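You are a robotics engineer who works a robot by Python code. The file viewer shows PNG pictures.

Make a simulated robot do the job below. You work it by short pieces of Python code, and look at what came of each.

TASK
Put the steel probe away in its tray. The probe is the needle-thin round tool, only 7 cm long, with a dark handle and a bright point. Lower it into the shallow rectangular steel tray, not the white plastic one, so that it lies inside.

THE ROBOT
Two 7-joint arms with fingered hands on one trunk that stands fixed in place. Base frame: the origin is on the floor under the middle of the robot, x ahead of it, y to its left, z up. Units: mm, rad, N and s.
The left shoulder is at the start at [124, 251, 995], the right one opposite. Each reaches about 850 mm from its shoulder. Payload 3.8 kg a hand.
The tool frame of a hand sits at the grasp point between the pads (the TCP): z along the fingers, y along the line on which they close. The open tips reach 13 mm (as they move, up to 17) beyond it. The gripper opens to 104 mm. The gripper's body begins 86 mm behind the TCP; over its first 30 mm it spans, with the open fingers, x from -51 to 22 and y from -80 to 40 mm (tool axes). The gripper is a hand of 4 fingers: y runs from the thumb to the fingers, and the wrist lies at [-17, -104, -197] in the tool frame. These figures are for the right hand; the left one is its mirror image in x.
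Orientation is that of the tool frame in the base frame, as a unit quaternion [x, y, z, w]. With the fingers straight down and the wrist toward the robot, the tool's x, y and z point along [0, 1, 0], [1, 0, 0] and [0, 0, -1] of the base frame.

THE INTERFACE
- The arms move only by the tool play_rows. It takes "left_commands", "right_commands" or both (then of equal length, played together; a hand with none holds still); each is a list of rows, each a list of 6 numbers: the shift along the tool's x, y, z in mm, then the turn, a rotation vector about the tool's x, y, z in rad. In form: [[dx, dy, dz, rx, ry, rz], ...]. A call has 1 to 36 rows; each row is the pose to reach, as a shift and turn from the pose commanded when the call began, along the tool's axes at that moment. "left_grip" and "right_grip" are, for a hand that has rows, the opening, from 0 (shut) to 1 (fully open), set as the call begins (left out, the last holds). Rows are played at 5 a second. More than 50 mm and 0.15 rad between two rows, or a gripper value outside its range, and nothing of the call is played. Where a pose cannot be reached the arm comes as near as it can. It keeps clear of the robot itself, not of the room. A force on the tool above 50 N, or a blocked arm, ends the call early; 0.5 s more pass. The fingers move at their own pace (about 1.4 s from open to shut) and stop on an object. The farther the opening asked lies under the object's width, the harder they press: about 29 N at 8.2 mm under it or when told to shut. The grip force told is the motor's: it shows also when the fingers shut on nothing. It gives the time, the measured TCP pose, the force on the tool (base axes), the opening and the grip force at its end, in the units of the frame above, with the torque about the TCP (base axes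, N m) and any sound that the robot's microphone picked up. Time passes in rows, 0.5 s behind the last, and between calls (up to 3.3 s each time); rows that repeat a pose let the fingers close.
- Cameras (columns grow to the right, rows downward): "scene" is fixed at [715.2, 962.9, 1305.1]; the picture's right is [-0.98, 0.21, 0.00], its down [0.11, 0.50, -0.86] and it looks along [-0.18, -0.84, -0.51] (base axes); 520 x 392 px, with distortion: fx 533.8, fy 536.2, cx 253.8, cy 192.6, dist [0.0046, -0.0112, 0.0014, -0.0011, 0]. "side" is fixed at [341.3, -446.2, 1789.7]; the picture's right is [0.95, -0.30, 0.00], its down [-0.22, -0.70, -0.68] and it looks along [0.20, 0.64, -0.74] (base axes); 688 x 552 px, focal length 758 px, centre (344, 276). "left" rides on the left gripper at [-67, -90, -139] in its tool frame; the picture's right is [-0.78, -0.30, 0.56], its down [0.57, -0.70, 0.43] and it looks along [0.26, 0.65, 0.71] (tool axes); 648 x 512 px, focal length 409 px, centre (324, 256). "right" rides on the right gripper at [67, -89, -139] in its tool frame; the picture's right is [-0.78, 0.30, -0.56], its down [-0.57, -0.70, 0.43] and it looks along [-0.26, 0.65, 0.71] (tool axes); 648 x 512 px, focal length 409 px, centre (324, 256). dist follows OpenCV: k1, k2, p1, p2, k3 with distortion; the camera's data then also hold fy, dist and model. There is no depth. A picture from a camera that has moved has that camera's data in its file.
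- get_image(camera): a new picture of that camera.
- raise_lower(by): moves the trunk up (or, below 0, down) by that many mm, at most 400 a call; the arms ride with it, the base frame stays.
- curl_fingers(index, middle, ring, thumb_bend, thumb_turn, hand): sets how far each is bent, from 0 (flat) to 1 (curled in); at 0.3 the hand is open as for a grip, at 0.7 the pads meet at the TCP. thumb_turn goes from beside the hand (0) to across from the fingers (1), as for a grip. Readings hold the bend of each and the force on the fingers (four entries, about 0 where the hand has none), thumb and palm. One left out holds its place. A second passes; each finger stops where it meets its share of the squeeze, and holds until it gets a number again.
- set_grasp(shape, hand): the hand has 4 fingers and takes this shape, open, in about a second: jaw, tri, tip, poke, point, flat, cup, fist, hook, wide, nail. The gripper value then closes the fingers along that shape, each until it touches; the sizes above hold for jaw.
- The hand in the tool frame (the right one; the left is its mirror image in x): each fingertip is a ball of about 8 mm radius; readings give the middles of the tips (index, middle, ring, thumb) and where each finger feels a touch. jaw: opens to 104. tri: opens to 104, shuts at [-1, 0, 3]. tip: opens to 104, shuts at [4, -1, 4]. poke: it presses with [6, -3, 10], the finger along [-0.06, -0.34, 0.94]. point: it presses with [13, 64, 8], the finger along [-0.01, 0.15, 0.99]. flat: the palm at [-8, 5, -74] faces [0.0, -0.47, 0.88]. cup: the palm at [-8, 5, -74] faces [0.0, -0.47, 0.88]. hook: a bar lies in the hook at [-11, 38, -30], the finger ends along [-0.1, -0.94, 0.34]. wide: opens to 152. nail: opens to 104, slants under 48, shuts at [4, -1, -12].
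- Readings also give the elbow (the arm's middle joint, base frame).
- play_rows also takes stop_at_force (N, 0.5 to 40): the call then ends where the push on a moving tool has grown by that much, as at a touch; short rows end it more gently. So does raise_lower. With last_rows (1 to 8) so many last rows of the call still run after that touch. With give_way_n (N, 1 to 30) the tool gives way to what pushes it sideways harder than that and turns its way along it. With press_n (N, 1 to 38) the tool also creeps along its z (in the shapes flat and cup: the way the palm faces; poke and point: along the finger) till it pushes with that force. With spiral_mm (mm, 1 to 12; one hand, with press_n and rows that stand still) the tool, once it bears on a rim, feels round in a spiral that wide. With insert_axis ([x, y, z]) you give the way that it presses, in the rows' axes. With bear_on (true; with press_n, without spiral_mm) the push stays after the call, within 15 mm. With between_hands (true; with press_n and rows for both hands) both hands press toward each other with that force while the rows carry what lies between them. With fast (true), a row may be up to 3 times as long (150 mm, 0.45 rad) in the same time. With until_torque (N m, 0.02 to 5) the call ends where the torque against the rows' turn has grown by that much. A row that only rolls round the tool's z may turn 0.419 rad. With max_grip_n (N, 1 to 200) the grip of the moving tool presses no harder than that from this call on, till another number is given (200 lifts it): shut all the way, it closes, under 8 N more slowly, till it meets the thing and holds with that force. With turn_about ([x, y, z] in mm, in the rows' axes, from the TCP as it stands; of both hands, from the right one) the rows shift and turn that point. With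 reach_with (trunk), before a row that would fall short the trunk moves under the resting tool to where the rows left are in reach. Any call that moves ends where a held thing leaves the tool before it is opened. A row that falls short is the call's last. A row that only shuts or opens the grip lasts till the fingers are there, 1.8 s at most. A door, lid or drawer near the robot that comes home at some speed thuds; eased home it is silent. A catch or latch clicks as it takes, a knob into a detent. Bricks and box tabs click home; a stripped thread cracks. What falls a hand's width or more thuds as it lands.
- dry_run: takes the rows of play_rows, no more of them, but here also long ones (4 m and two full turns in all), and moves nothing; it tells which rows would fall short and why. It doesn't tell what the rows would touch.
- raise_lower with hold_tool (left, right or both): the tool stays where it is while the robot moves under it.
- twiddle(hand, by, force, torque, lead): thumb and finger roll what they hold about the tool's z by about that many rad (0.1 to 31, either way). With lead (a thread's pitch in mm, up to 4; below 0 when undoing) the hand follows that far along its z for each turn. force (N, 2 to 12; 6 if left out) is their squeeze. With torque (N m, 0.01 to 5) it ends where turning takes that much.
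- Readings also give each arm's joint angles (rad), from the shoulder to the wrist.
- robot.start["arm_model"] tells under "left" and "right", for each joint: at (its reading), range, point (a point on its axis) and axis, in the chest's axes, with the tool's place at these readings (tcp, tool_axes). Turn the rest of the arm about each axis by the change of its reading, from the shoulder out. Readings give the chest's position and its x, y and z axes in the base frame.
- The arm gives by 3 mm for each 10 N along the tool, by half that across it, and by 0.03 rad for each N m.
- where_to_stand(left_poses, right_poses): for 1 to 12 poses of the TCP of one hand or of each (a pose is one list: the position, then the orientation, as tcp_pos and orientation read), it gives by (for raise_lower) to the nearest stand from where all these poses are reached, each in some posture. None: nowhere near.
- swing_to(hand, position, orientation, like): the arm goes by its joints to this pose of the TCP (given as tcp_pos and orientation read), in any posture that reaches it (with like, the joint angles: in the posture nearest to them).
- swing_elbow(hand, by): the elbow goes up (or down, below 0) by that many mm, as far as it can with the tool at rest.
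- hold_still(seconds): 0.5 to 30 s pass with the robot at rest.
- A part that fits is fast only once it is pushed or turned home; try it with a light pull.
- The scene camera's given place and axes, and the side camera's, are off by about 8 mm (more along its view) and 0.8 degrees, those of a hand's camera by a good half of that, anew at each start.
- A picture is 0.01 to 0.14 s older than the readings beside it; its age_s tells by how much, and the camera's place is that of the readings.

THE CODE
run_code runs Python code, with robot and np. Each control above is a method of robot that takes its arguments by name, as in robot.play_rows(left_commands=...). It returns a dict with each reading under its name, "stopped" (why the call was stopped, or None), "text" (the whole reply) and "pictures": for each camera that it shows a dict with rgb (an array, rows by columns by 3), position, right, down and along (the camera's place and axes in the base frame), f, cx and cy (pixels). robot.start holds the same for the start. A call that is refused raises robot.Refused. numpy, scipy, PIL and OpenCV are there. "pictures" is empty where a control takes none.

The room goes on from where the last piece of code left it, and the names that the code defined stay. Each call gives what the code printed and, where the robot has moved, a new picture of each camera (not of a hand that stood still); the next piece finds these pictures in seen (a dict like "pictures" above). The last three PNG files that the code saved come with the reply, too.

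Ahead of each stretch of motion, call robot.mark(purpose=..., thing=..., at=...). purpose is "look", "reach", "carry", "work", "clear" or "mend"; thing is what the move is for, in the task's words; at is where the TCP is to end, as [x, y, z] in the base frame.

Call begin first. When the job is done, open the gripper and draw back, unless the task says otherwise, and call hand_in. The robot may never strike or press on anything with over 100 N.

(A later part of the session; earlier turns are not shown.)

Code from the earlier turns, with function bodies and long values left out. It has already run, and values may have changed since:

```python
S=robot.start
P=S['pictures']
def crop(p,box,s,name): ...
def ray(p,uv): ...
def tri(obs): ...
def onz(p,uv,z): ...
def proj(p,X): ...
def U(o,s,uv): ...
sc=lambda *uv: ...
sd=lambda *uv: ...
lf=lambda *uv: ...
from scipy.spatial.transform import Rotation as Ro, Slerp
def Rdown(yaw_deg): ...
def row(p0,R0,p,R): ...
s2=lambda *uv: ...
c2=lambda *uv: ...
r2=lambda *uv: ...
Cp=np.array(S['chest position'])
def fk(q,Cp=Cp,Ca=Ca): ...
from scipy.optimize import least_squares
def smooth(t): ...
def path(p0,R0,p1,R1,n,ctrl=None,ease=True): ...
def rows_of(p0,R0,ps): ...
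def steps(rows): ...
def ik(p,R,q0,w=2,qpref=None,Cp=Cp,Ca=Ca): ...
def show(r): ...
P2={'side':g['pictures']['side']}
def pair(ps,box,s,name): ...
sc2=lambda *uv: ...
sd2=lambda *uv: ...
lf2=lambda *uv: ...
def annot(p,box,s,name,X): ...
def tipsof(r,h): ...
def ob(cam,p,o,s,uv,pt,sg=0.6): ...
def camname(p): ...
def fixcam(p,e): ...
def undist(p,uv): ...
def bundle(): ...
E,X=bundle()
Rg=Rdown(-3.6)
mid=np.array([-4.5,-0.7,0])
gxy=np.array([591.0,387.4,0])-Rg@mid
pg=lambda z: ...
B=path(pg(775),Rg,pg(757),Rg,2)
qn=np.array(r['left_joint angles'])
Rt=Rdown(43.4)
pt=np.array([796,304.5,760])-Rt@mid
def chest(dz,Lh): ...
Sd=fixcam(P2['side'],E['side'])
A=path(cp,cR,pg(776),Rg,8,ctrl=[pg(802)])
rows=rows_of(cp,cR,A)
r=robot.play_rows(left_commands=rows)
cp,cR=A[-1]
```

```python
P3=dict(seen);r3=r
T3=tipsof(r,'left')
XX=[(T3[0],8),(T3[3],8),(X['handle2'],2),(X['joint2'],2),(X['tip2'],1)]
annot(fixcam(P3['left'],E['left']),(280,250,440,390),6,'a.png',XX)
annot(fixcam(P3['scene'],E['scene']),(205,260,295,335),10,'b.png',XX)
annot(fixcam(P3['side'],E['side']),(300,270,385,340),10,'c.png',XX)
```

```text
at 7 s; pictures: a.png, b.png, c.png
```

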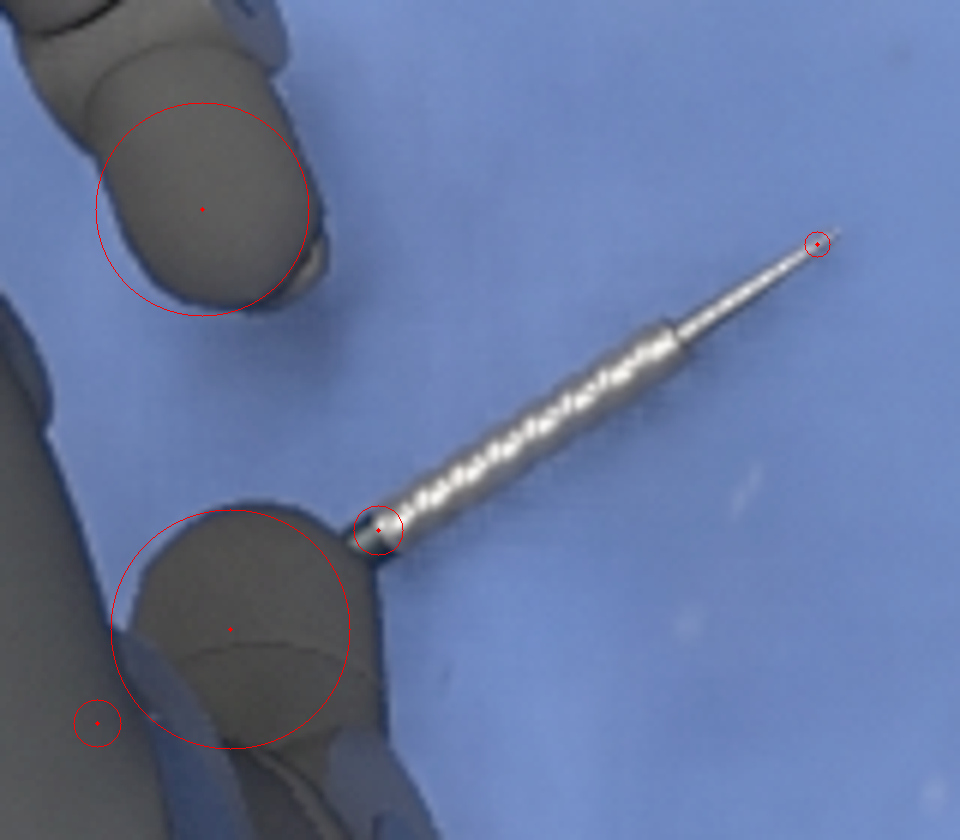

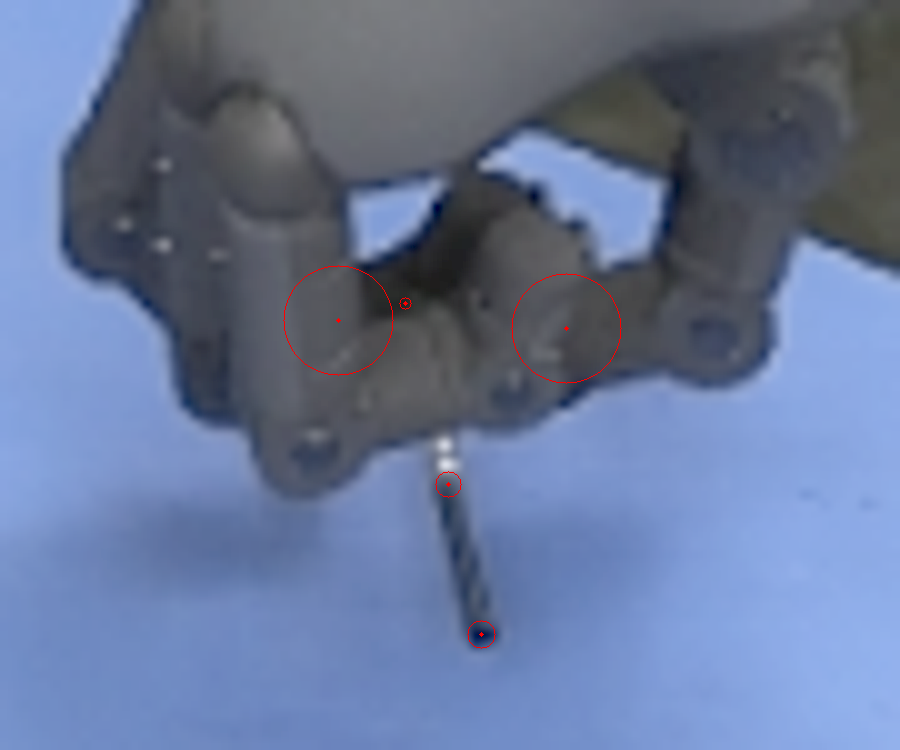

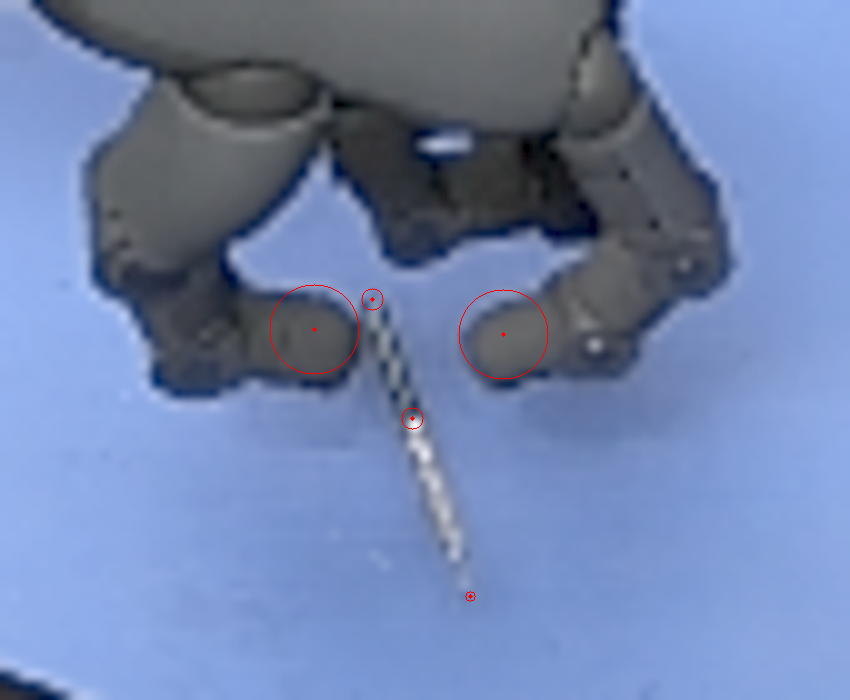

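```python
robot.mark(purpose='reach',thing='steel probe',at=[592,392,758])
r=robot.play_rows(left_commands=[[0,0.3,5,0,0,0],[0,0.5,10,0,0,0],[0,0.5,13,0,0,0]],stop_at_force=4);show(r)
r=robot.play_rows(left_commands=[[0,0,0,0,0,0]]*5,press_n=3);show(r)
```

```text
stopped None
time 8.0
left_tcp_pos [591.6, 391.2, 764.5]
left_orientation [0.729, 0.684, -0.001, 0.001]
left_force [0.1, 0.3, -0.3]
left_moment [0.01, -0.02, 0.0]
left_opening 15.5
left_gripper_force 0.0
left_bend [0.73, 0.93, 0.95, 0.5, 1.0]
left_finger forces [0.0, 0.1, 0.1, 0.0, 0.0, 0.1]
left_fingertips [[-8.7, 15.2, -11.9], [11.2, -2.8, -45.0], [29.6, -6.8, -54.1], [-0.4, -16.6, -13.3]]
left_joint angles [-0.421, 2.021, 0.382, 1.957, 1.218, -0.6, 0.894]
left_elbow [241.1, 538.3, 1093.4]
chest position [109.5, 1.2, 1000.2]
["left joints allow a turn about the tool's z of: [0.175, -2.618]"]
stopped None
time 9.4
left_tcp_pos [590.1, 392.1, 759.3]
left_orientation [0.729, 0.684, -0.001, 0.001]
left_force [-0.3, 0.1, -0.2]
left_moment [-0.01, 0.01, 0.03]
left_opening 15.5
left_gripper_force 0.1
left_bend [0.73, 0.93, 0.95, 0.5, 1.0]
left_finger forces [0.1, 0.0, 0.1, 0.0, 0.1, 0.0]
left_fingertips [[-8.7, 15.2, -11.9], [11.2, -2.8, -45.0], [29.6, -6.8, -54.1], [-0.4, -16.6, -13.3]]
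left_joint angles [-0.44, 2.019, 0.386, 1.955, 1.194, -0.59, 0.913]
left_elbow [243.5, 537.1, 1089.3]
chest position [109.5, 1.2, 1000.2]
["left joints allow a turn about the tool's z of: [0.175, -2.618]"]
at 9 s; pictures: scene, left, side
```

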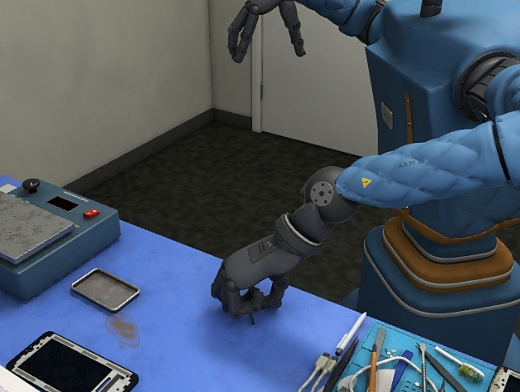

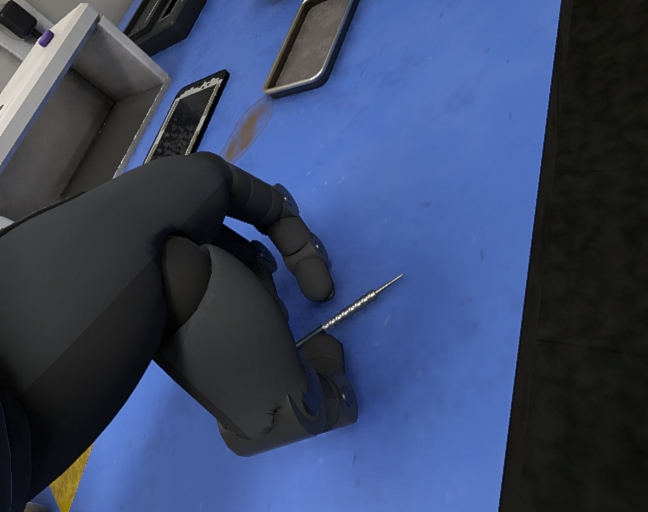

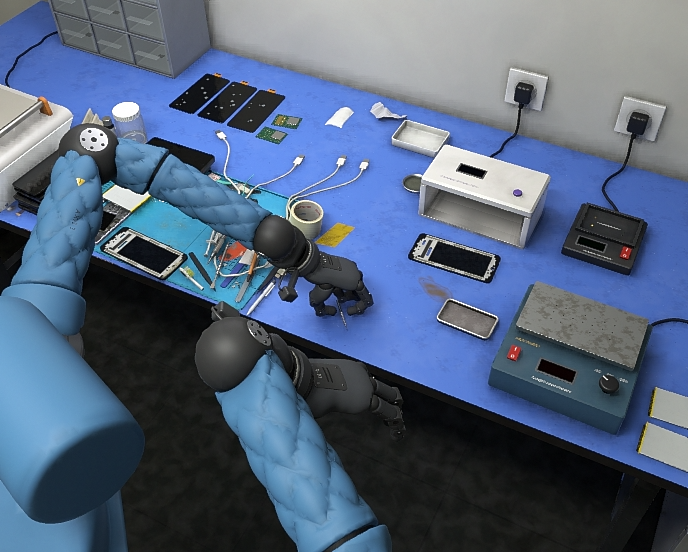

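```python
print(r['text'])
P4=dict(seen);T4=tipsof(r,'left')
XX=[(T4[0],8),(T4[3],8),(X['handle2'],2),(X['joint2'],2),(X['tip2'],1)]
annot(fixcam(P4['left'],E['left']),(280,250,440,390),6,'a.png',XX)
annot(fixcam(P4['scene'],E['scene']),(205,260,295,335),10,'b.png',XX)
annot(fixcam(P4['side'],E['side']),(300,270,385,340),10,'c.png',XX)
```

```text
time: 9.4
left_tcp_pos: [590.1, 392.1, 759.3]
left_orientation: [0.729, 0.684, -0.001, 0.001]
left_force: [-0.3, 0.1, -0.2]
left_mean force: [0.08, -0.31, -0.02]
left_moment: [-0.01, 0.01, 0.03]
left_opening: 15.5
left_gripper_force: 0.1
left_shape: nail
left_bend: [0.73, 0.93, 0.95, 0.5, 1.0]
left_finger forces: [0.1, 0.0, 0.1, 0.0, 0.1, 0.0]
left_fingertips: [[-8.7, 15.2, -11.9], [11.2, -2.8, -45.0], [29.6, -6.8, -54.1], [-0.4, -16.6, -13.3]]
left_joint angles: [-0.44, 2.019, 0.386, 1.955, 1.194, -0.59, 0.913]
left_elbow: [243.5, 537.1, 1089.3]
right_tcp_pos: [473.1, 17.1, 1023.5]
right_orientation: [0.707, 0.707, -0.002, 0.0]
right_force: [0.2, 0.8, 0.0]
right_mean force: [-0.02, -0.11, -0.1]
right_moment: [-0.03, 0.01, 0.03]
right_opening: 103.6
right_gripper_force: 0.1
right_shape: jaw
right_bend: [0.3, 0.3, 0.3, 0.3, 0.98]
right_finger forces: [0.1, 0.0, 0.0, 0.1, 0.1, 0.1]
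right_fingertips: [[11.8, 58.4, 3.2], [-11.5, 60.0, 3.4], [-35.7, 59.9, -0.1], [0.4, -59.5, 0.8]]
right_joint angles: [2.318, 0.197, -1.267, 1.88, -1.669, 1.878, -1.504]
right_elbow: [408.0, -286.9, 1147.4]
left joints allow a turn about the tool's z of: [0.175, -2.618]
trunk travel left (down, up): [-150.0, 606.0]
chest position: [109.5, 1.2, 1000.2]
chest axes: [[0.959, -0.0004, -0.2835], [0.0, 1.0, -0.0013], [0.2835, 0.0013, 0.959]]
at 9 s; pictures: a.png, b.png, c.png
```

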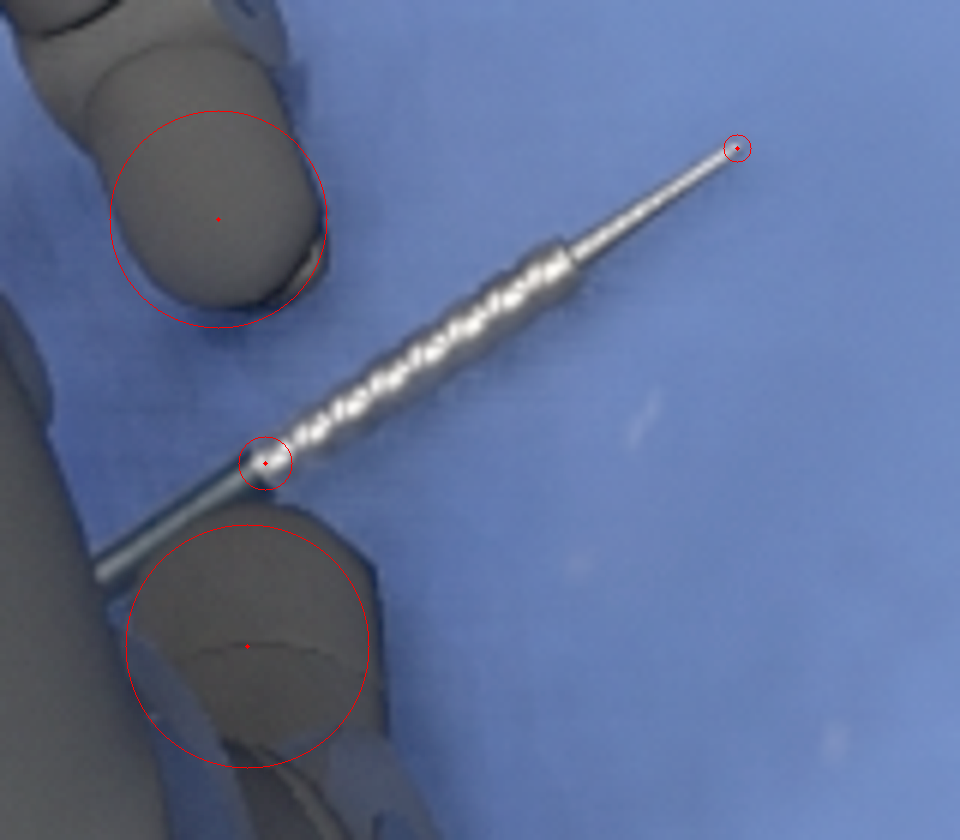

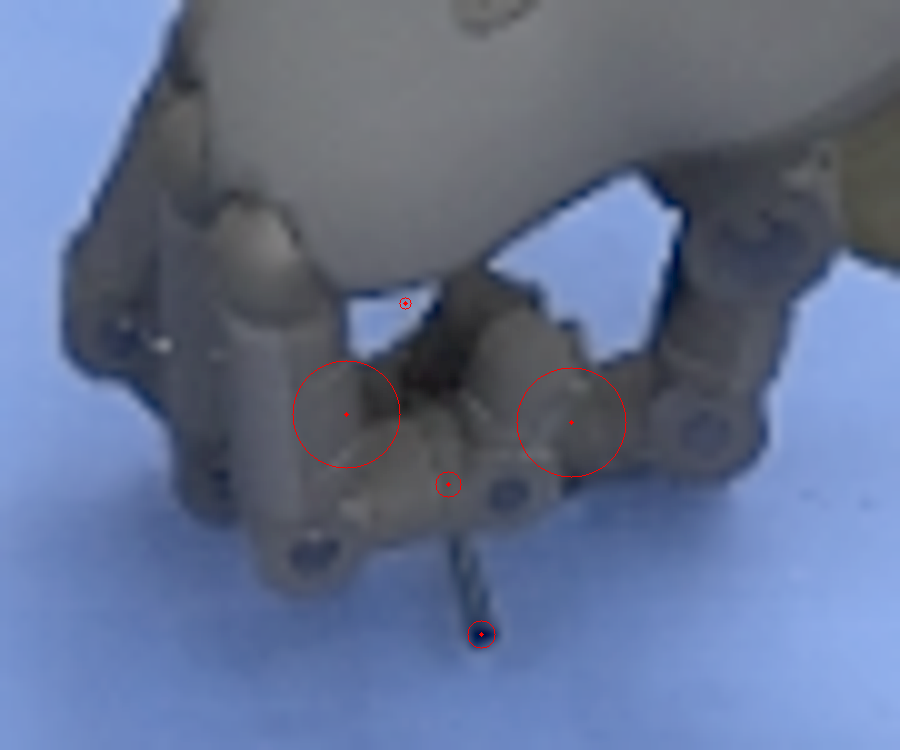

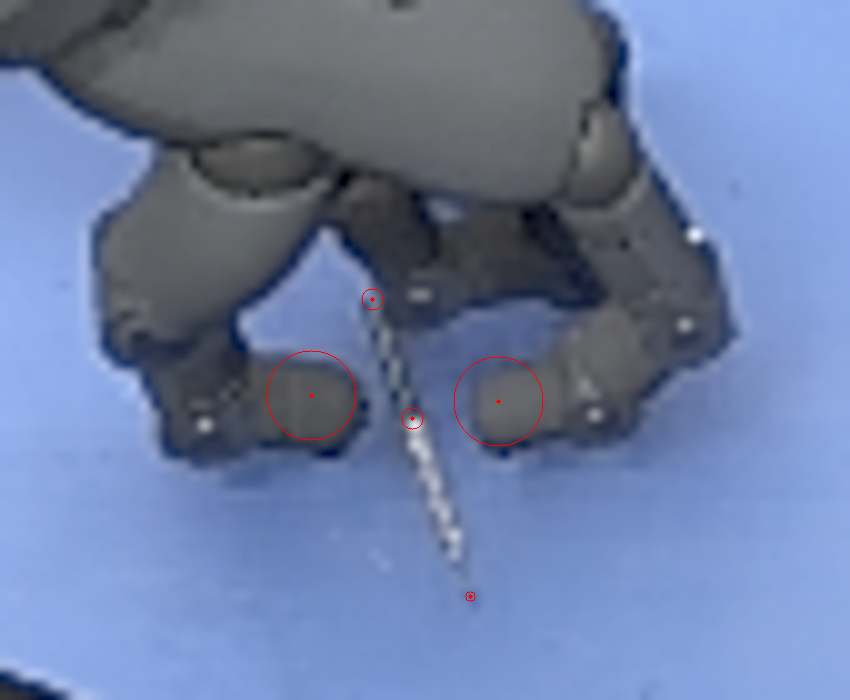

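```python
robot.mark(purpose='reach',thing='steel probe',at=[591,392,757])
r=robot.play_rows(left_commands=[[0,0,0,0,0,0]]*6,press_n=3);show(r);print(r.get('left_mean force'))
if r['left_force'][2]>1.5 or sum(r['left_finger forces'])>1.5:
    z_touch=r['left_tcp_pos'][2]
    r=robot.play_rows(left_commands=[[0,0,0,0,0,0]]*6,left_grip=0,max_grip_n=5,press_n=3);show(r);print(r.get('left_mean force'))
```

```text
stopped None
time 10.7
left_tcp_pos [590.3, 389.8, 756.5]
left_orientation [0.729, 0.684, 0.0, 0.001]
left_force [-0.4, 0.8, 4.2]
left_moment [-0.01, 0.01, -0.02]
left_opening 16.0
left_gripper_force 0.0
left_bend [0.73, 0.93, 0.95, 0.5, 1.0]
left_finger forces [1.1, 0.1, 0.1, 0.0, 2.7, 0.0]
left_fingertips [[-8.7, 15.2, -11.9], [11.2, -2.8, -45.0], [29.6, -6.8, -54.1], [-0.4, -16.6, -13.3]]
left_joint angles [-0.452, 2.021, 0.387, 1.953, 1.178, -0.581, 0.925]
left_elbow [246.0, 537.6, 1086.5]
chest position [108.8, 1.5, 998.5]
["left joints allow a turn about the tool's z of: [0.175, -2.618]"]
[-0.3, 0.49, 1.6]
stopped None
time 12.4
left_tcp_pos [591.9, 390.2, 755.9]
left_orientation [0.729, 0.684, 0.0, 0.001]
left_force [0.1, -0.6, 1.5]
left_moment [-0.01, -0.02, 0.01]
left_opening 0.0
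left_gripper_force 4.8
left_bend [0.76, 0.97, 0.99, 0.51, 1.0]
left_finger forces [6.0, 0.1, 0.0, 0.0, 4.4, 0.0]
left_fingertips [[-7.8, 3.9, -11.5], [10.9, -3.0, -52.1], [29.7, -6.7, -59.6], [-1.5, -10.0, -13.5]]
left_joint angles [-0.454, 2.023, 0.389, 1.953, 1.178, -0.583, 0.927]
left_elbow [244.9, 536.0, 1089.5]
chest position [109.1, 1.5, 998.4]
["left joints allow a turn about the tool's z of: [0.175, -2.618]"]
[0.49, -0.07, 2.8]
at 12 s; pictures: scene, left, side
```

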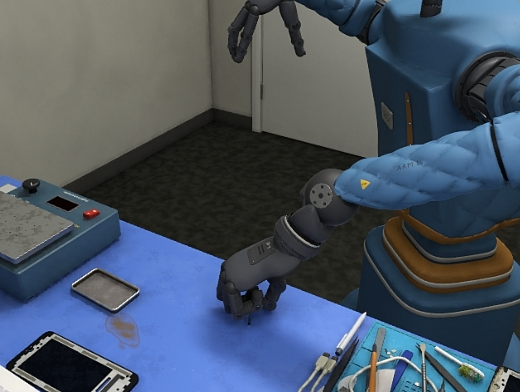

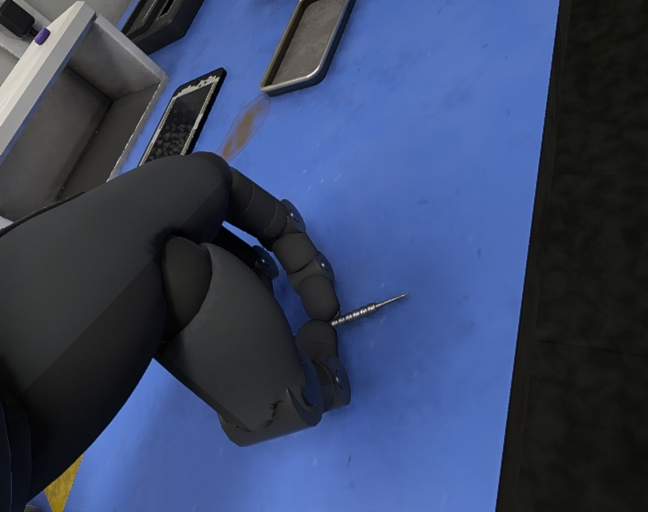

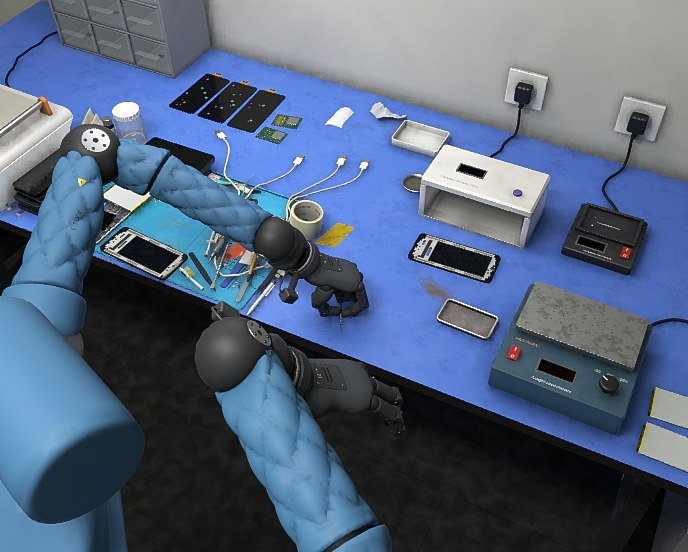

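```python
P5=dict(seen);r5=r
robot.mark(purpose='carry',thing='steel probe',at=[797,308,758])
r=robot.play_rows(left_commands=[[0,0,-8*i,0,0,0] for i in range(1,5)]);show(r)
```

```text
stopped None
time 13.8
left_tcp_pos [590.8, 390.5, 786.8]
left_orientation [0.729, 0.684, -0.001, 0.001]
left_force [0.1, 0.1, -0.4]
left_moment [0.0, 0.0, -0.02]
left_opening 0.0
left_gripper_force 5.2
left_bend [0.76, 1.0, 1.0, 0.51, 1.0]
left_finger forces [3.8, 0.0, 0.0, 0.0, 4.3, 0.0]
left_fingertips [[-7.8, 3.9, -11.5], [10.6, -2.4, -56.5], [29.6, -5.1, -62.7], [-1.5, -10.0, -13.5]]
left_joint angles [-0.351, 2.018, 0.374, 1.965, 1.295, -0.637, 0.834]
left_elbow [234.4, 534.2, 1098.6]
chest position [109.2, 1.6, 998.4]
["left joints allow a turn about the tool's z of: [0.175, -2.618]"]
at 14 s; pictures: scene, left, side
```

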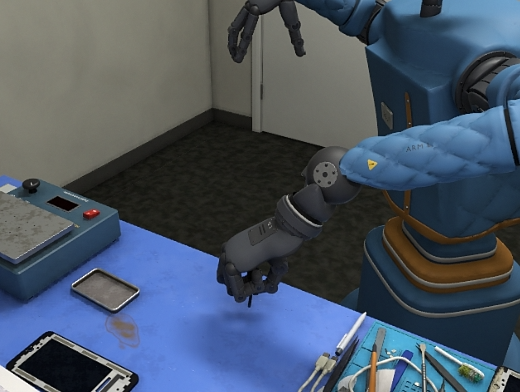

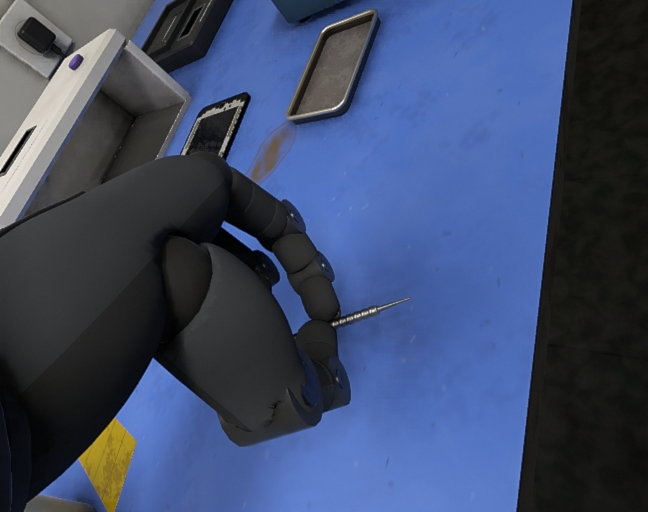

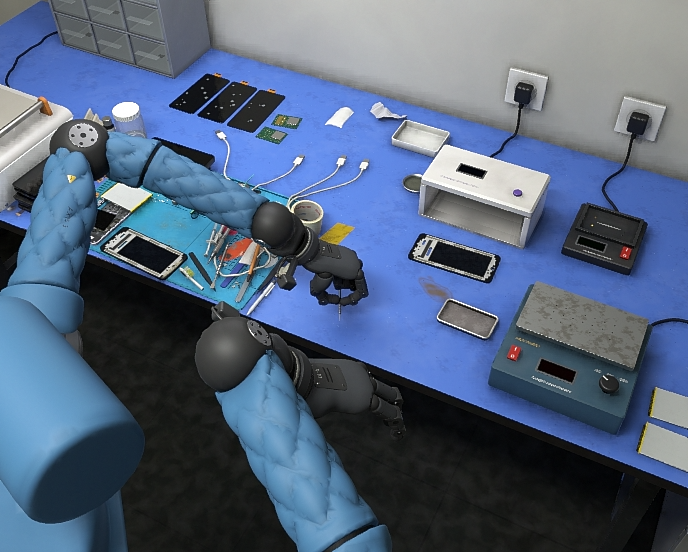

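```python
P6=dict(seen);r6=r;T6=tipsof(r,'left')
XX=[(T6[0],8),(T6[3],8)]
annot(fixcam(P6['left'],E['left']),(280,260,430,370),7,'a.png',XX)
annot(fixcam(P6['scene'],E['scene']),(205,250,295,325),10,'b.png',XX)
annot(fixcam(P6['side'],E['side']),(300,265,385,335),10,'c.png',XX)
```

```text
at 14 s; pictures: a.png, b.png, c.png
```

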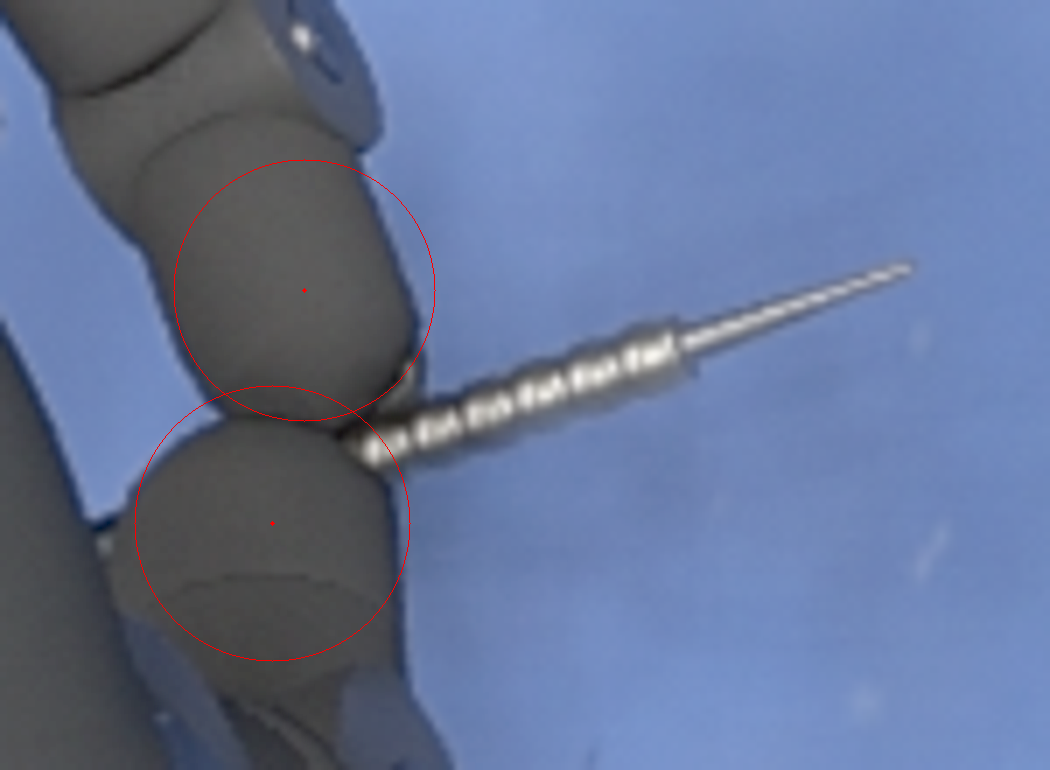

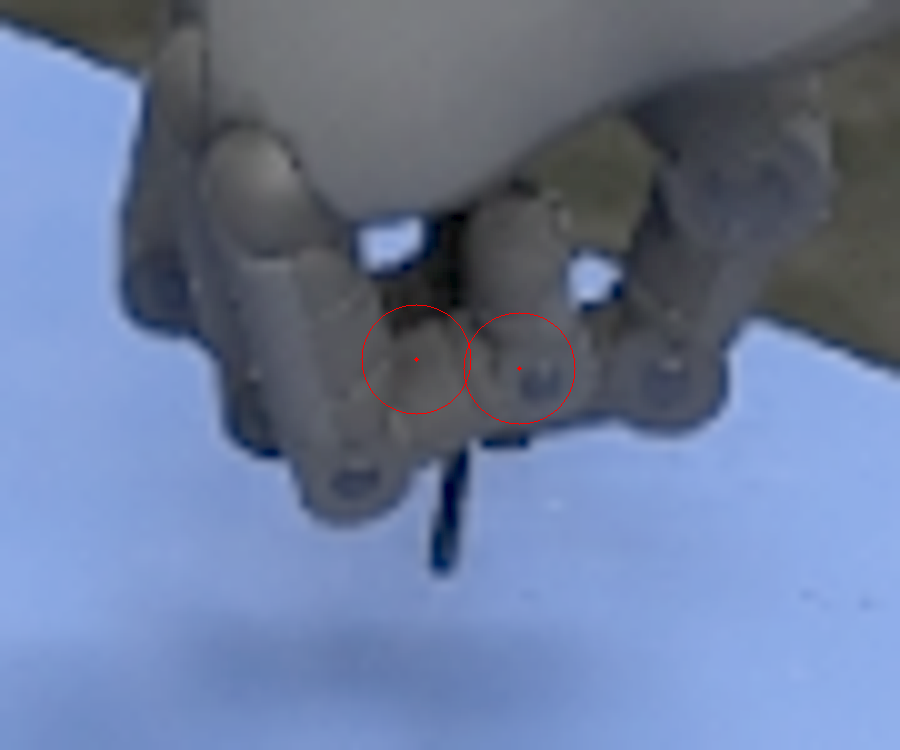

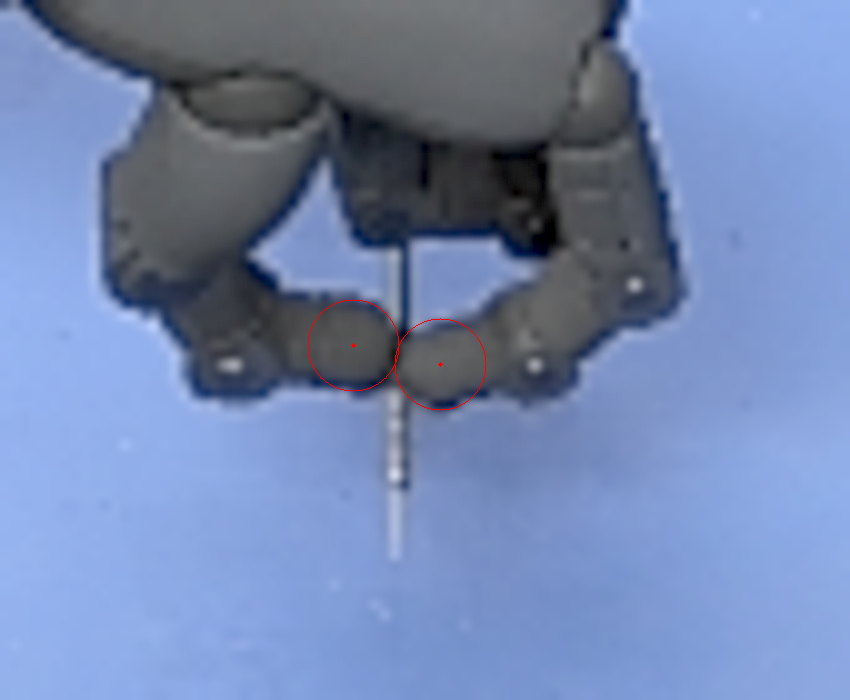

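```python
Lc,Sc,Dc=[fixcam(P6[c],E[c]) for c in('left','scene','side')]
pm=np.array(r['left_tcp_pos']);Rm=Ro.from_quat(r['left_orientation']).as_matrix()
def fit(x):
    a=x[:3];u=np.array([np.cos(x[3])*np.cos(x[4]),np.sin(x[3])*np.cos(x[4]),np.sin(x[4])])
    at=lambda s:pm+Rm@(a+u*s)
    def line(p,uv):
        A_,B_=proj(p,at(0)),proj(p,at(70));n=np.array([-(B_-A_)[1],(B_-A_)[0]]);n/=np.linalg.norm(n);return [(np.array(uv)-A_)@n]
    return np.r_[proj(Lc,at(71.5))-U((280,260),7,(915,266)),proj(Lc,at(x[5]))-U((280,260),7,(685,345)),line(Lc,U((280,260),7,(380,445))),line(Lc,U((280,260),7,(100,548))),
      2*(proj(Sc,at(0))-undist(P6['scene'],np.array(U((205,250),10,(442,566))))),2*np.array(line(Sc,undist(P6['scene'],np.array(U((205,250),10,(458,460)))))),
      2*(proj(Dc,at(71.5))-U((300,265),10,(395,562))),2*(proj(Dc,at(x[5]))-U((300,265),10,(397,490))),2*np.array(line(Dc,U((300,265),10,(398,250))))]
s=least_squares(fit,[27,5,-5,np.radians(195),0,56]);x=s.x
u=np.array([np.cos(x[3])*np.cos(x[4]),np.sin(x[3])*np.cos(x[4]),np.sin(x[4])])
hand_t,tip_t=x[:3],x[:3]+71.5*u;mid_t=(hand_t+tip_t)/2
print(hand_t.round(1),tip_t.round(1),mid_t.round(1),np.degrees(x[3:5]),x[5],s.fun.round(1))
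w=Rm@(-u);print('axis in base',np.degrees(np.arctan2(w[1],w[0])))
```

```text
[30.   5.5 -6.6] [-39.1 -11.4   0.1] [-4.6 -3.  -3.3] [193.71304525   5.40723433] 56.92525216234308 [ 0.5  0.2  0.1 -0.  -0.3  1.   0.5  0.6 -0.4  0.6 -0.7  0.1 -0.3 -0.2]
axis in base 72.64282519886528
at 14 s; pictures: none, as the robot has not moved
```

```python
Rt=Rdown(50);TC=np.array([796,304.5,0]);m=mid_t.copy();m[2]=0
txy=TC-Rt@m;ptz=lambda z:np.array([txy[0],txy[1],z]);print(txy)
cp=np.array([591.0,390.5,787.0]);cR=Rg
C=path(cp,cR,ptz(784),Rt,16,ctrl=[cp+[30,-12,25],ptz(810)+[-25,10,0]])
rows=rows_of(cp,cR,C);print(steps(rows))
print(robot.dry_run(left_commands=rows)['text'])
robot.mark(purpose='carry',thing='steel probe',at=[round(txy[0]),round(txy[1]),760])
r=robot.play_rows(left_commands=rows,reach_with='trunk');show(r);print(r['chest axes'],r['right_tcp_pos'],r['trunk travel left (down, up)'])
```

```text
[794.39681811 309.70170714   0.        ]
(np.float64(26.3), np.float64(0.087))
left hand would fall short: row 12, 13, 14, 15, 16 (row 12: joint 1, 2 at its end (1 is at the shoulder); short by 10.0 mm and 0.035 rad; another posture of the arm reaches the last pose; with reach_with the robot looks for a place from which the rows are in reach)
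left fingertips at the last pose, as now bent (base frame): [[803.0, 308.0, 795.0], [785.0, 315.0, 839.0], [768.0, 325.0, 845.0], [789.0, 301.0, 797.0]]
stopped None
time 20.1
left_tcp_pos [785.6, 312.8, 790.9]
left_orientation [0.377, 0.926, 0.001, 0.001]
left_force [-0.6, 0.4, 0.9]
left_moment [0.02, -0.02, -0.01]
left_opening 0.0
left_gripper_force 5.0
left_bend [0.76, 1.0, 1.0, 0.51, 1.0]
left_finger forces [4.0, 0.0, 0.0, 0.0, 3.9, 0.0]
left_fingertips [[-7.8, 3.9, -11.5], [10.6, -2.4, -56.5], [29.6, -5.1, -62.7], [-1.5, -10.0, -13.5]]
left_joint angles [-0.993, 2.548, 1.489, 1.243, 1.068, -1.55, 1.428]
left_elbow [439.2, 404.7, 965.9]
chest position [147.7, 1.0, 919.0]
['left hand out of reach, approached as far as the arm can: row 14 (row 14: joint 2 at its end (1 is at the shoulder); short by 7.0 mm and 0.035 rad)', "left joints allow a turn about the tool's z of: [1.745, 0.0]", 'moved under the tool (ahead, left, up): [0.0, 0.0, -80.0]']
[[0.9236, -0.0004, -0.3833], [0.0, 1.0, -0.0009], [0.3833, 0.0008, 0.9236]] [473.4, 17.9, 943.2] [-70.0, 686.0]
at 20 s; pictures: scene, right, left, side
```

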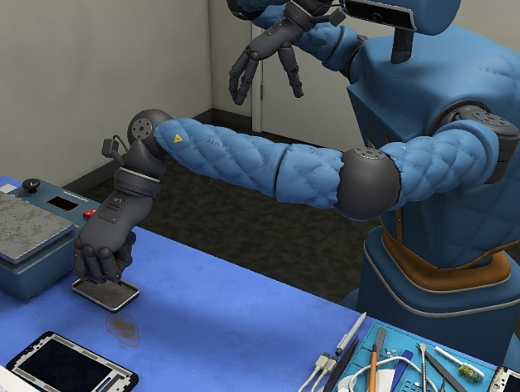

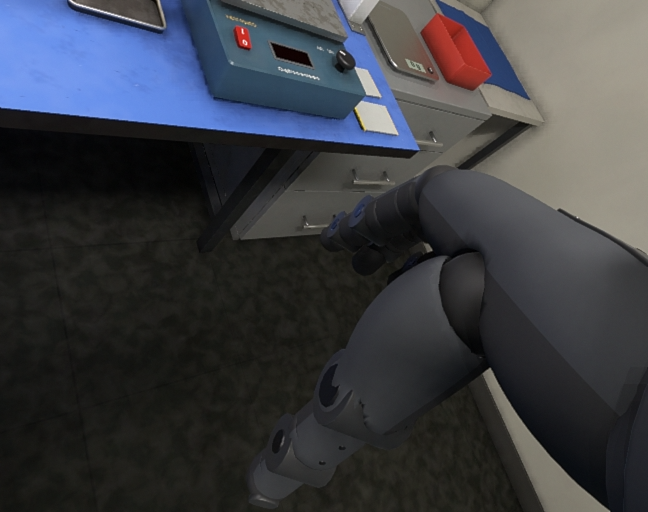

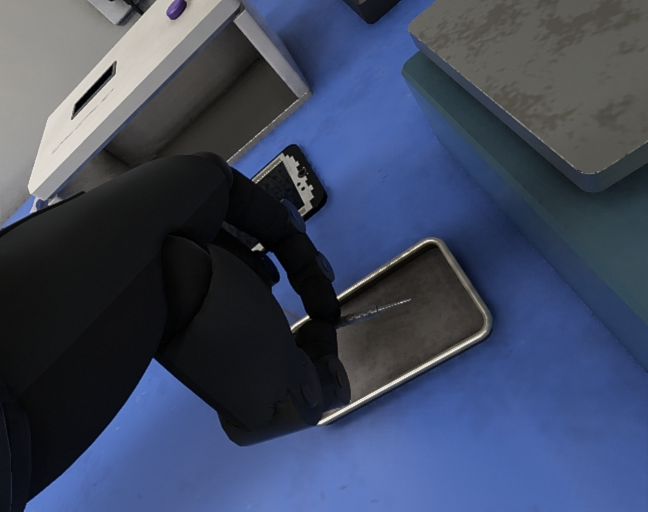

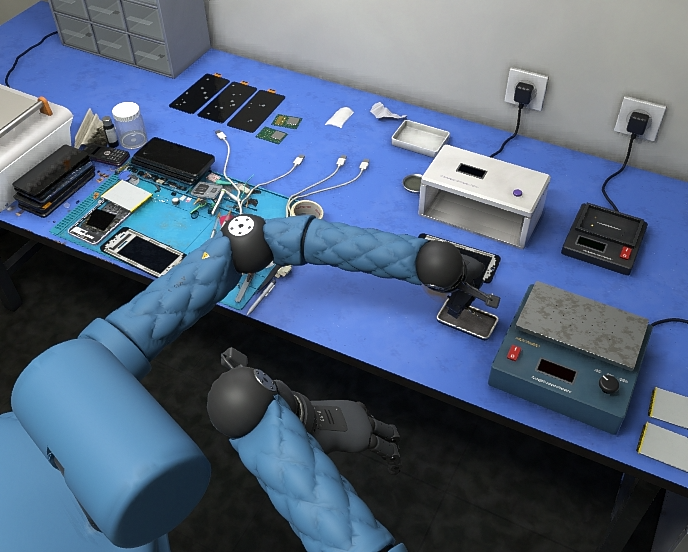

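```python
P7=dict(seen);r7=r
pm=np.array(r['left_tcp_pos']);Rm=Ro.from_quat(r['left_orientation']).as_matrix()
print('yaw',np.degrees(np.arctan2(Rm[1,1],Rm[0,1])))
print(robot.dry_run(left_commands=[[0,0,0,0,0,0]])['text'],np.round(tipsof(r,'left'),1))
for yaw in (50,45.7,40,36):
    R_=Rdown(yaw);t=TC-R_@m
    ps=path(pm,Rm,[t[0],t[1],772],R_,4)+path(np.array([t[0],t[1],772]),R_,[t[0],t[1],755],R_,4)
    print(yaw,t.round(1),robot.dry_run(left_commands=rows_of(pm,Rm,ps))['text'].split('\n')[0])
XX=[(X[k],2) for k in X if k.startswith('tray')]+[(pm+Rm@tip_t,1),(pm+Rm@hand_t,2)]
annot(fixcam(P7['left'],E['left']),(270,220,510,440),4,'a.png',XX)
annot(fixcam(P7['scene'],E['scene']),(55,225,165,325),9,'b.png',XX)
annot(fixcam(P7['side'],E['side']),(420,265,520,350),9,'c.png',XX)
```

```text
yaw 45.694909035546786
every row is in reach
left fingertips at the last pose, as now bent (base frame): [[794.0, 311.0, 801.0], [776.0, 320.0, 845.0], [760.0, 331.0, 851.0], [779.0, 306.0, 803.0]] [[793.9 310.1 802.4]
 [776.2 318.4 847.4]
 [760.7 329.8 853.6]
 [779.7 304.6 804.4]]
50 [794.4 309.7   0. ] left hand would fall short: row 2, 3, 4, 5, 6, 7, 8 (row 2: joint 2 at its end (1 is at the shoulder); short by 9.0 mm and 0.017 rad; another posture of the arm reaches the last pose; with reach_with the robot looks for a place from which the rows are in reach)
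45.7 [794.8 309.8   0. ] left hand would fall short: row 2, 3, 4, 5, 6, 7, 8 (row 2: joint 2 at its end (1 is at the shoulder); short by 8.0 mm and 0.0 rad; another posture of the arm reaches the last pose; with reach_with the robot looks for a place from which the rows are in reach)
40 [795.3 309.9   0. ] every row is in reach
36 [795.7 309.9   0. ] every row is in reach
at 20 s; pictures: scene, side, a.png, b.png, c.png
```

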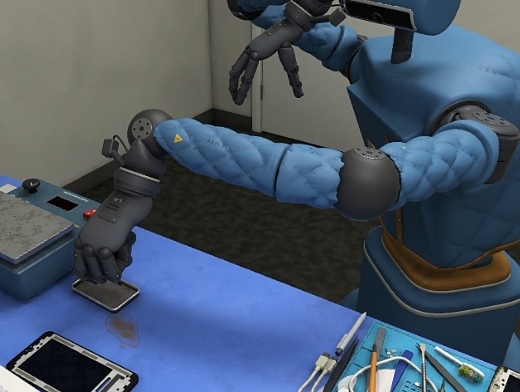

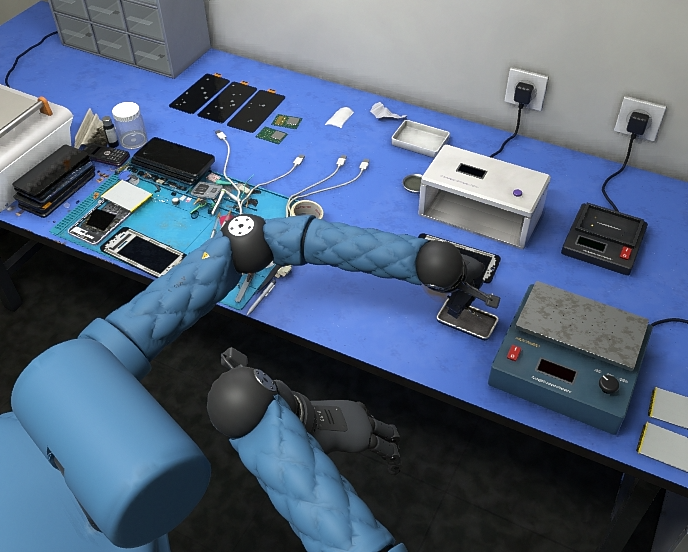

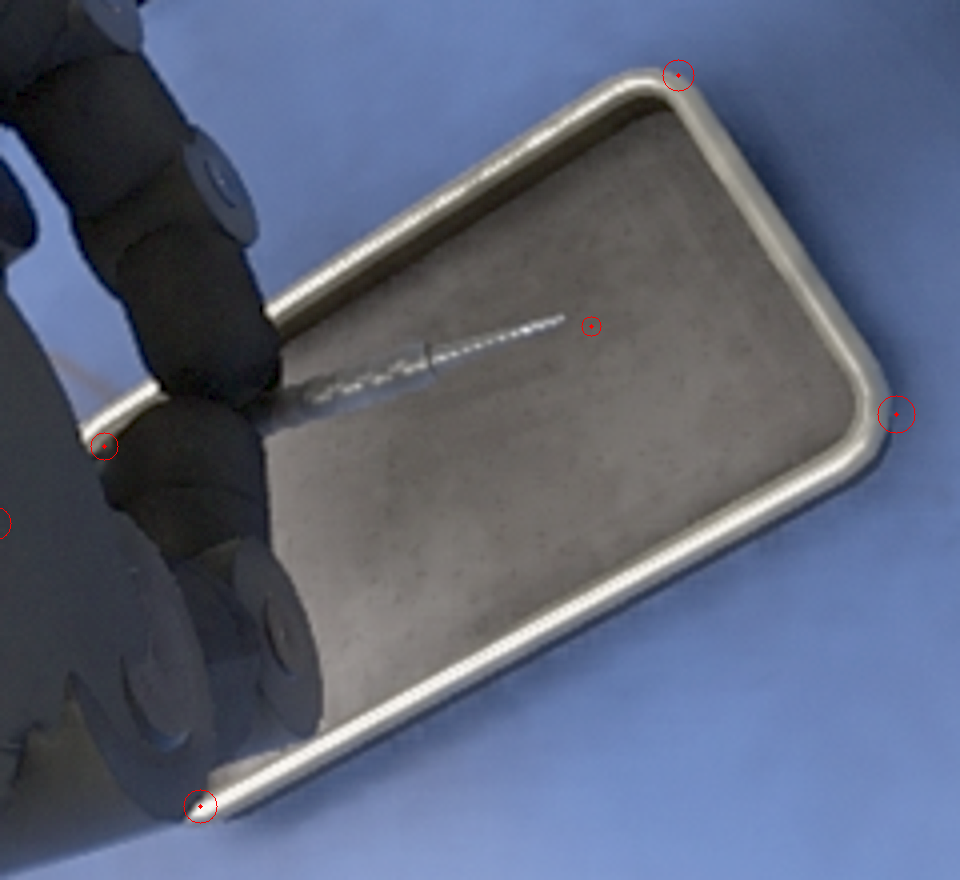

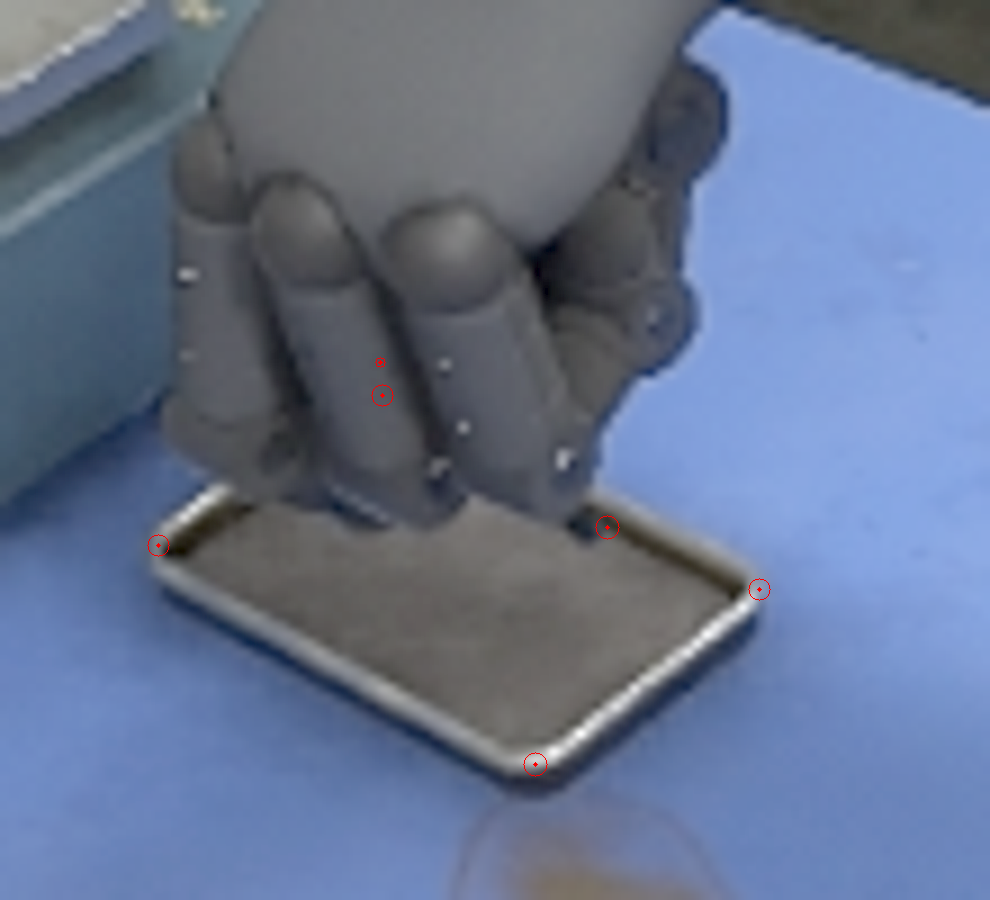

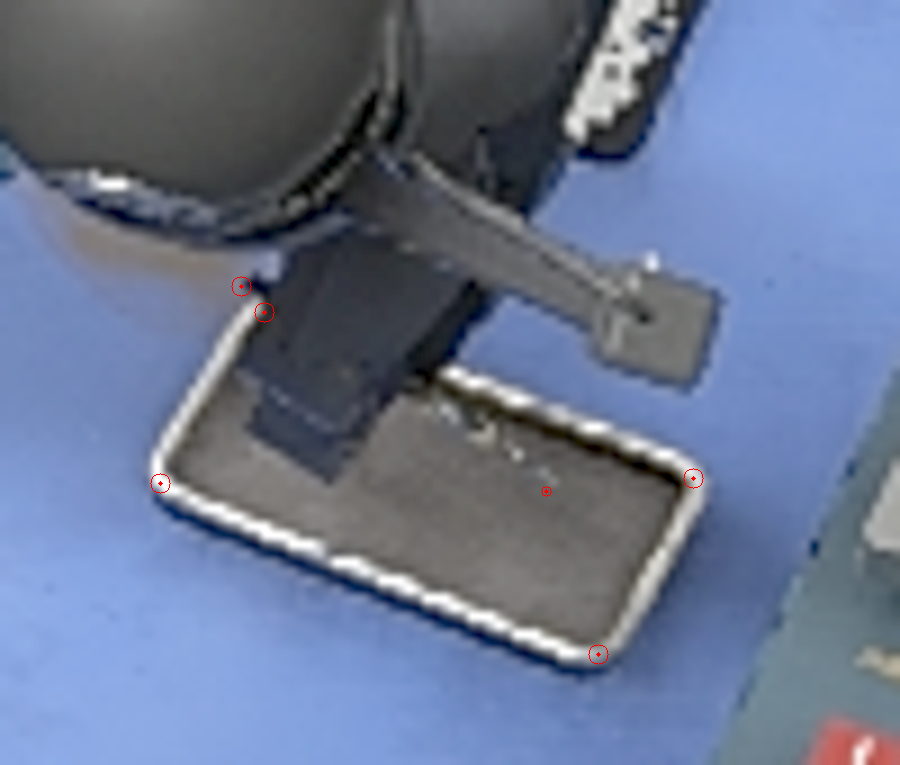

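```python
def intool(p,r):
    R=Ro.from_quat(r['left_orientation']).as_matrix();t=np.array(r['left_tcp_pos'])
    q=dict(p);q['position']=R.T@(p['position']-t)
    for k in('right','down','along'): q[k]=R.T@p[k]
    return q
for p,rr in((P['left'],S),(P3['left'],r3),(P5['left'],r5),(P6['left'],r6),(P7['left'],r7)):
    q=intool(p,rr);print(q['position'].round(1),q['along'].round(4),q['right'].round(4))
LT=fixcam(intool(P6['left'],r6),E['left'])   # the hand camera in the tool frame, as used for the probe's pose
print('tip px',proj(LT,tip_t),U((270,220),4,(565,318)))
zr=pm[2]-766.3
edges={'far':[(290,312),(600,95)],'end':[(700,118),(860,370)],'near':[(240,785),(820,480)]}
Ed={k:[onz(LT,U((270,220),4,uv),zr) for uv in v] for k,v in edges.items()}
for k,(a,b) in Ed.items(): print(k,a.round(1),b.round(1),np.degrees(np.arctan2(*(b-a)[[1,0]])).round(1))
ul=(Ed['far'][0]-Ed['far'][1])+(Ed['near'][0]-Ed['near'][1]);ul/=np.linalg.norm(ul);uw=np.array([-ul[1],ul[0],0])
wf,wn,le=np.mean(Ed['far'],0)@uw,np.mean(Ed['near'],0)@uw,np.mean(Ed['end'],0)@ul
print('width',wf-wn)
Lr=90.8+(wf-wn-49.8)
ct=uw*(wf+wn)/2+ul*(le+Lr/2);print('tray centre in tool',ct.round(1),'length',Lr,' by reading',(Rm.T@(TC-pm)).round(1))
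```

```text
[ -67.4  -89.5 -139.3] [0.2646 0.6481 0.714 ] [-0.7763 -0.296   0.5565]
[ -69.4  -90.1 -139.8] [0.2643 0.6477 0.7146] [-0.7751 -0.2983  0.5571]
[ -67.4  -90.3 -139. ] [0.2629 0.6479 0.7149] [-0.7772 -0.2968  0.5549]
[ -66.9  -90.3 -139.2] [0.2645 0.6468 0.7154] [-0.7764 -0.2971  0.5558]
[ -65.2  -87.5 -139.3] [0.2637 0.6469 0.7154] [-0.7761 -0.2981  0.5557]
tip px [410.75749432 297.6803412 ] (410.75, 299.0)
far [-3.3 25.6 24.6] [-52.1  25.8  24.6] 179.8
end [-60.3  14.8  24.6] [-58.7 -21.9  24.6] -87.5
near [ 25.4 -25.5  24.6] [-49.1 -29.6  24.6] -176.8
width 53.715454422435016
tray centre in tool [-12.2  -0.7   0. ] length 94.71545442243502  by reading [-1.240e+01 -7.000e-01  7.909e+02]
at 20 s; pictures: none, as the robot has not moved
```

```python
dl=np.radians(6.2);Rz=Ro.from_rotvec([0,0,dl]).as_matrix()
t=np.array([ct[0],ct[1],0])-Rz@m;print(t)
rows=[[t[0]*f,t[1]*f,z,0,0,dl*g] for f,g,z in [(0.15,0.3,3),(0.45,0.65,7),(0.8,0.9,11),(1,1,15),(1,1,19),(1,1,22),(1,1,25),(1,1,27),(1,1,28.5),(1,1,29.5)]]
rows=[list(map(float,x)) for x in rows]
d=robot.dry_run(left_commands=rows)['text'];print(d)
assert d.startswith('every row')
robot.mark(purpose='carry',thing='steel probe',at=[795,310,760])
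r=robot.play_rows(left_commands=rows,stop_at_force=2);show(r)
```

```text
[-7.94168326  2.72169165  0.        ]
every row is in reach
left fingertips at the last pose, as now bent (base frame): [[801.0, 307.0, 772.0], [784.0, 317.0, 816.0], [770.0, 330.0, 822.0], [786.0, 303.0, 774.0]]
stopped stopped in row 10 (left hand): the force on the tool changed by as much as was asked; the commanded pose now lies on the row's line, as far along as the tool got
time 22.8
left_tcp_pos [791.4, 310.4, 760.7]
left_orientation [0.429, 0.903, -0.001, -0.002]
left_force [0.5, -0.9, 0.3]
left_moment [-0.01, 0.0, 0.03]
left_opening 0.0
left_gripper_force 5.0
left_bend [0.76, 1.0, 1.0, 0.52, 1.0]
left_finger forces [4.2, 0.0, 0.0, 0.1, 3.8, 0.1]
left_fingertips [[-7.8, 3.9, -11.5], [10.6, -2.4, -56.5], [29.6, -5.1, -62.7], [0.3, -10.0, -13.1]]
left_joint angles [-1.004, 2.534, 1.422, 1.257, 1.091, -1.424, 1.374]
left_elbow [439.8, 412.9, 956.6]
chest position [147.9, 1.7, 918.7]
["left joints allow a turn about the tool's z of: [1.571, 0.0]", "stopped in row 10 (left hand): the force on the tool changed by as much as was asked; the commanded pose now lies on the row's line, as far along as the tool got"]
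at 23 s; pictures: scene, left, side
```

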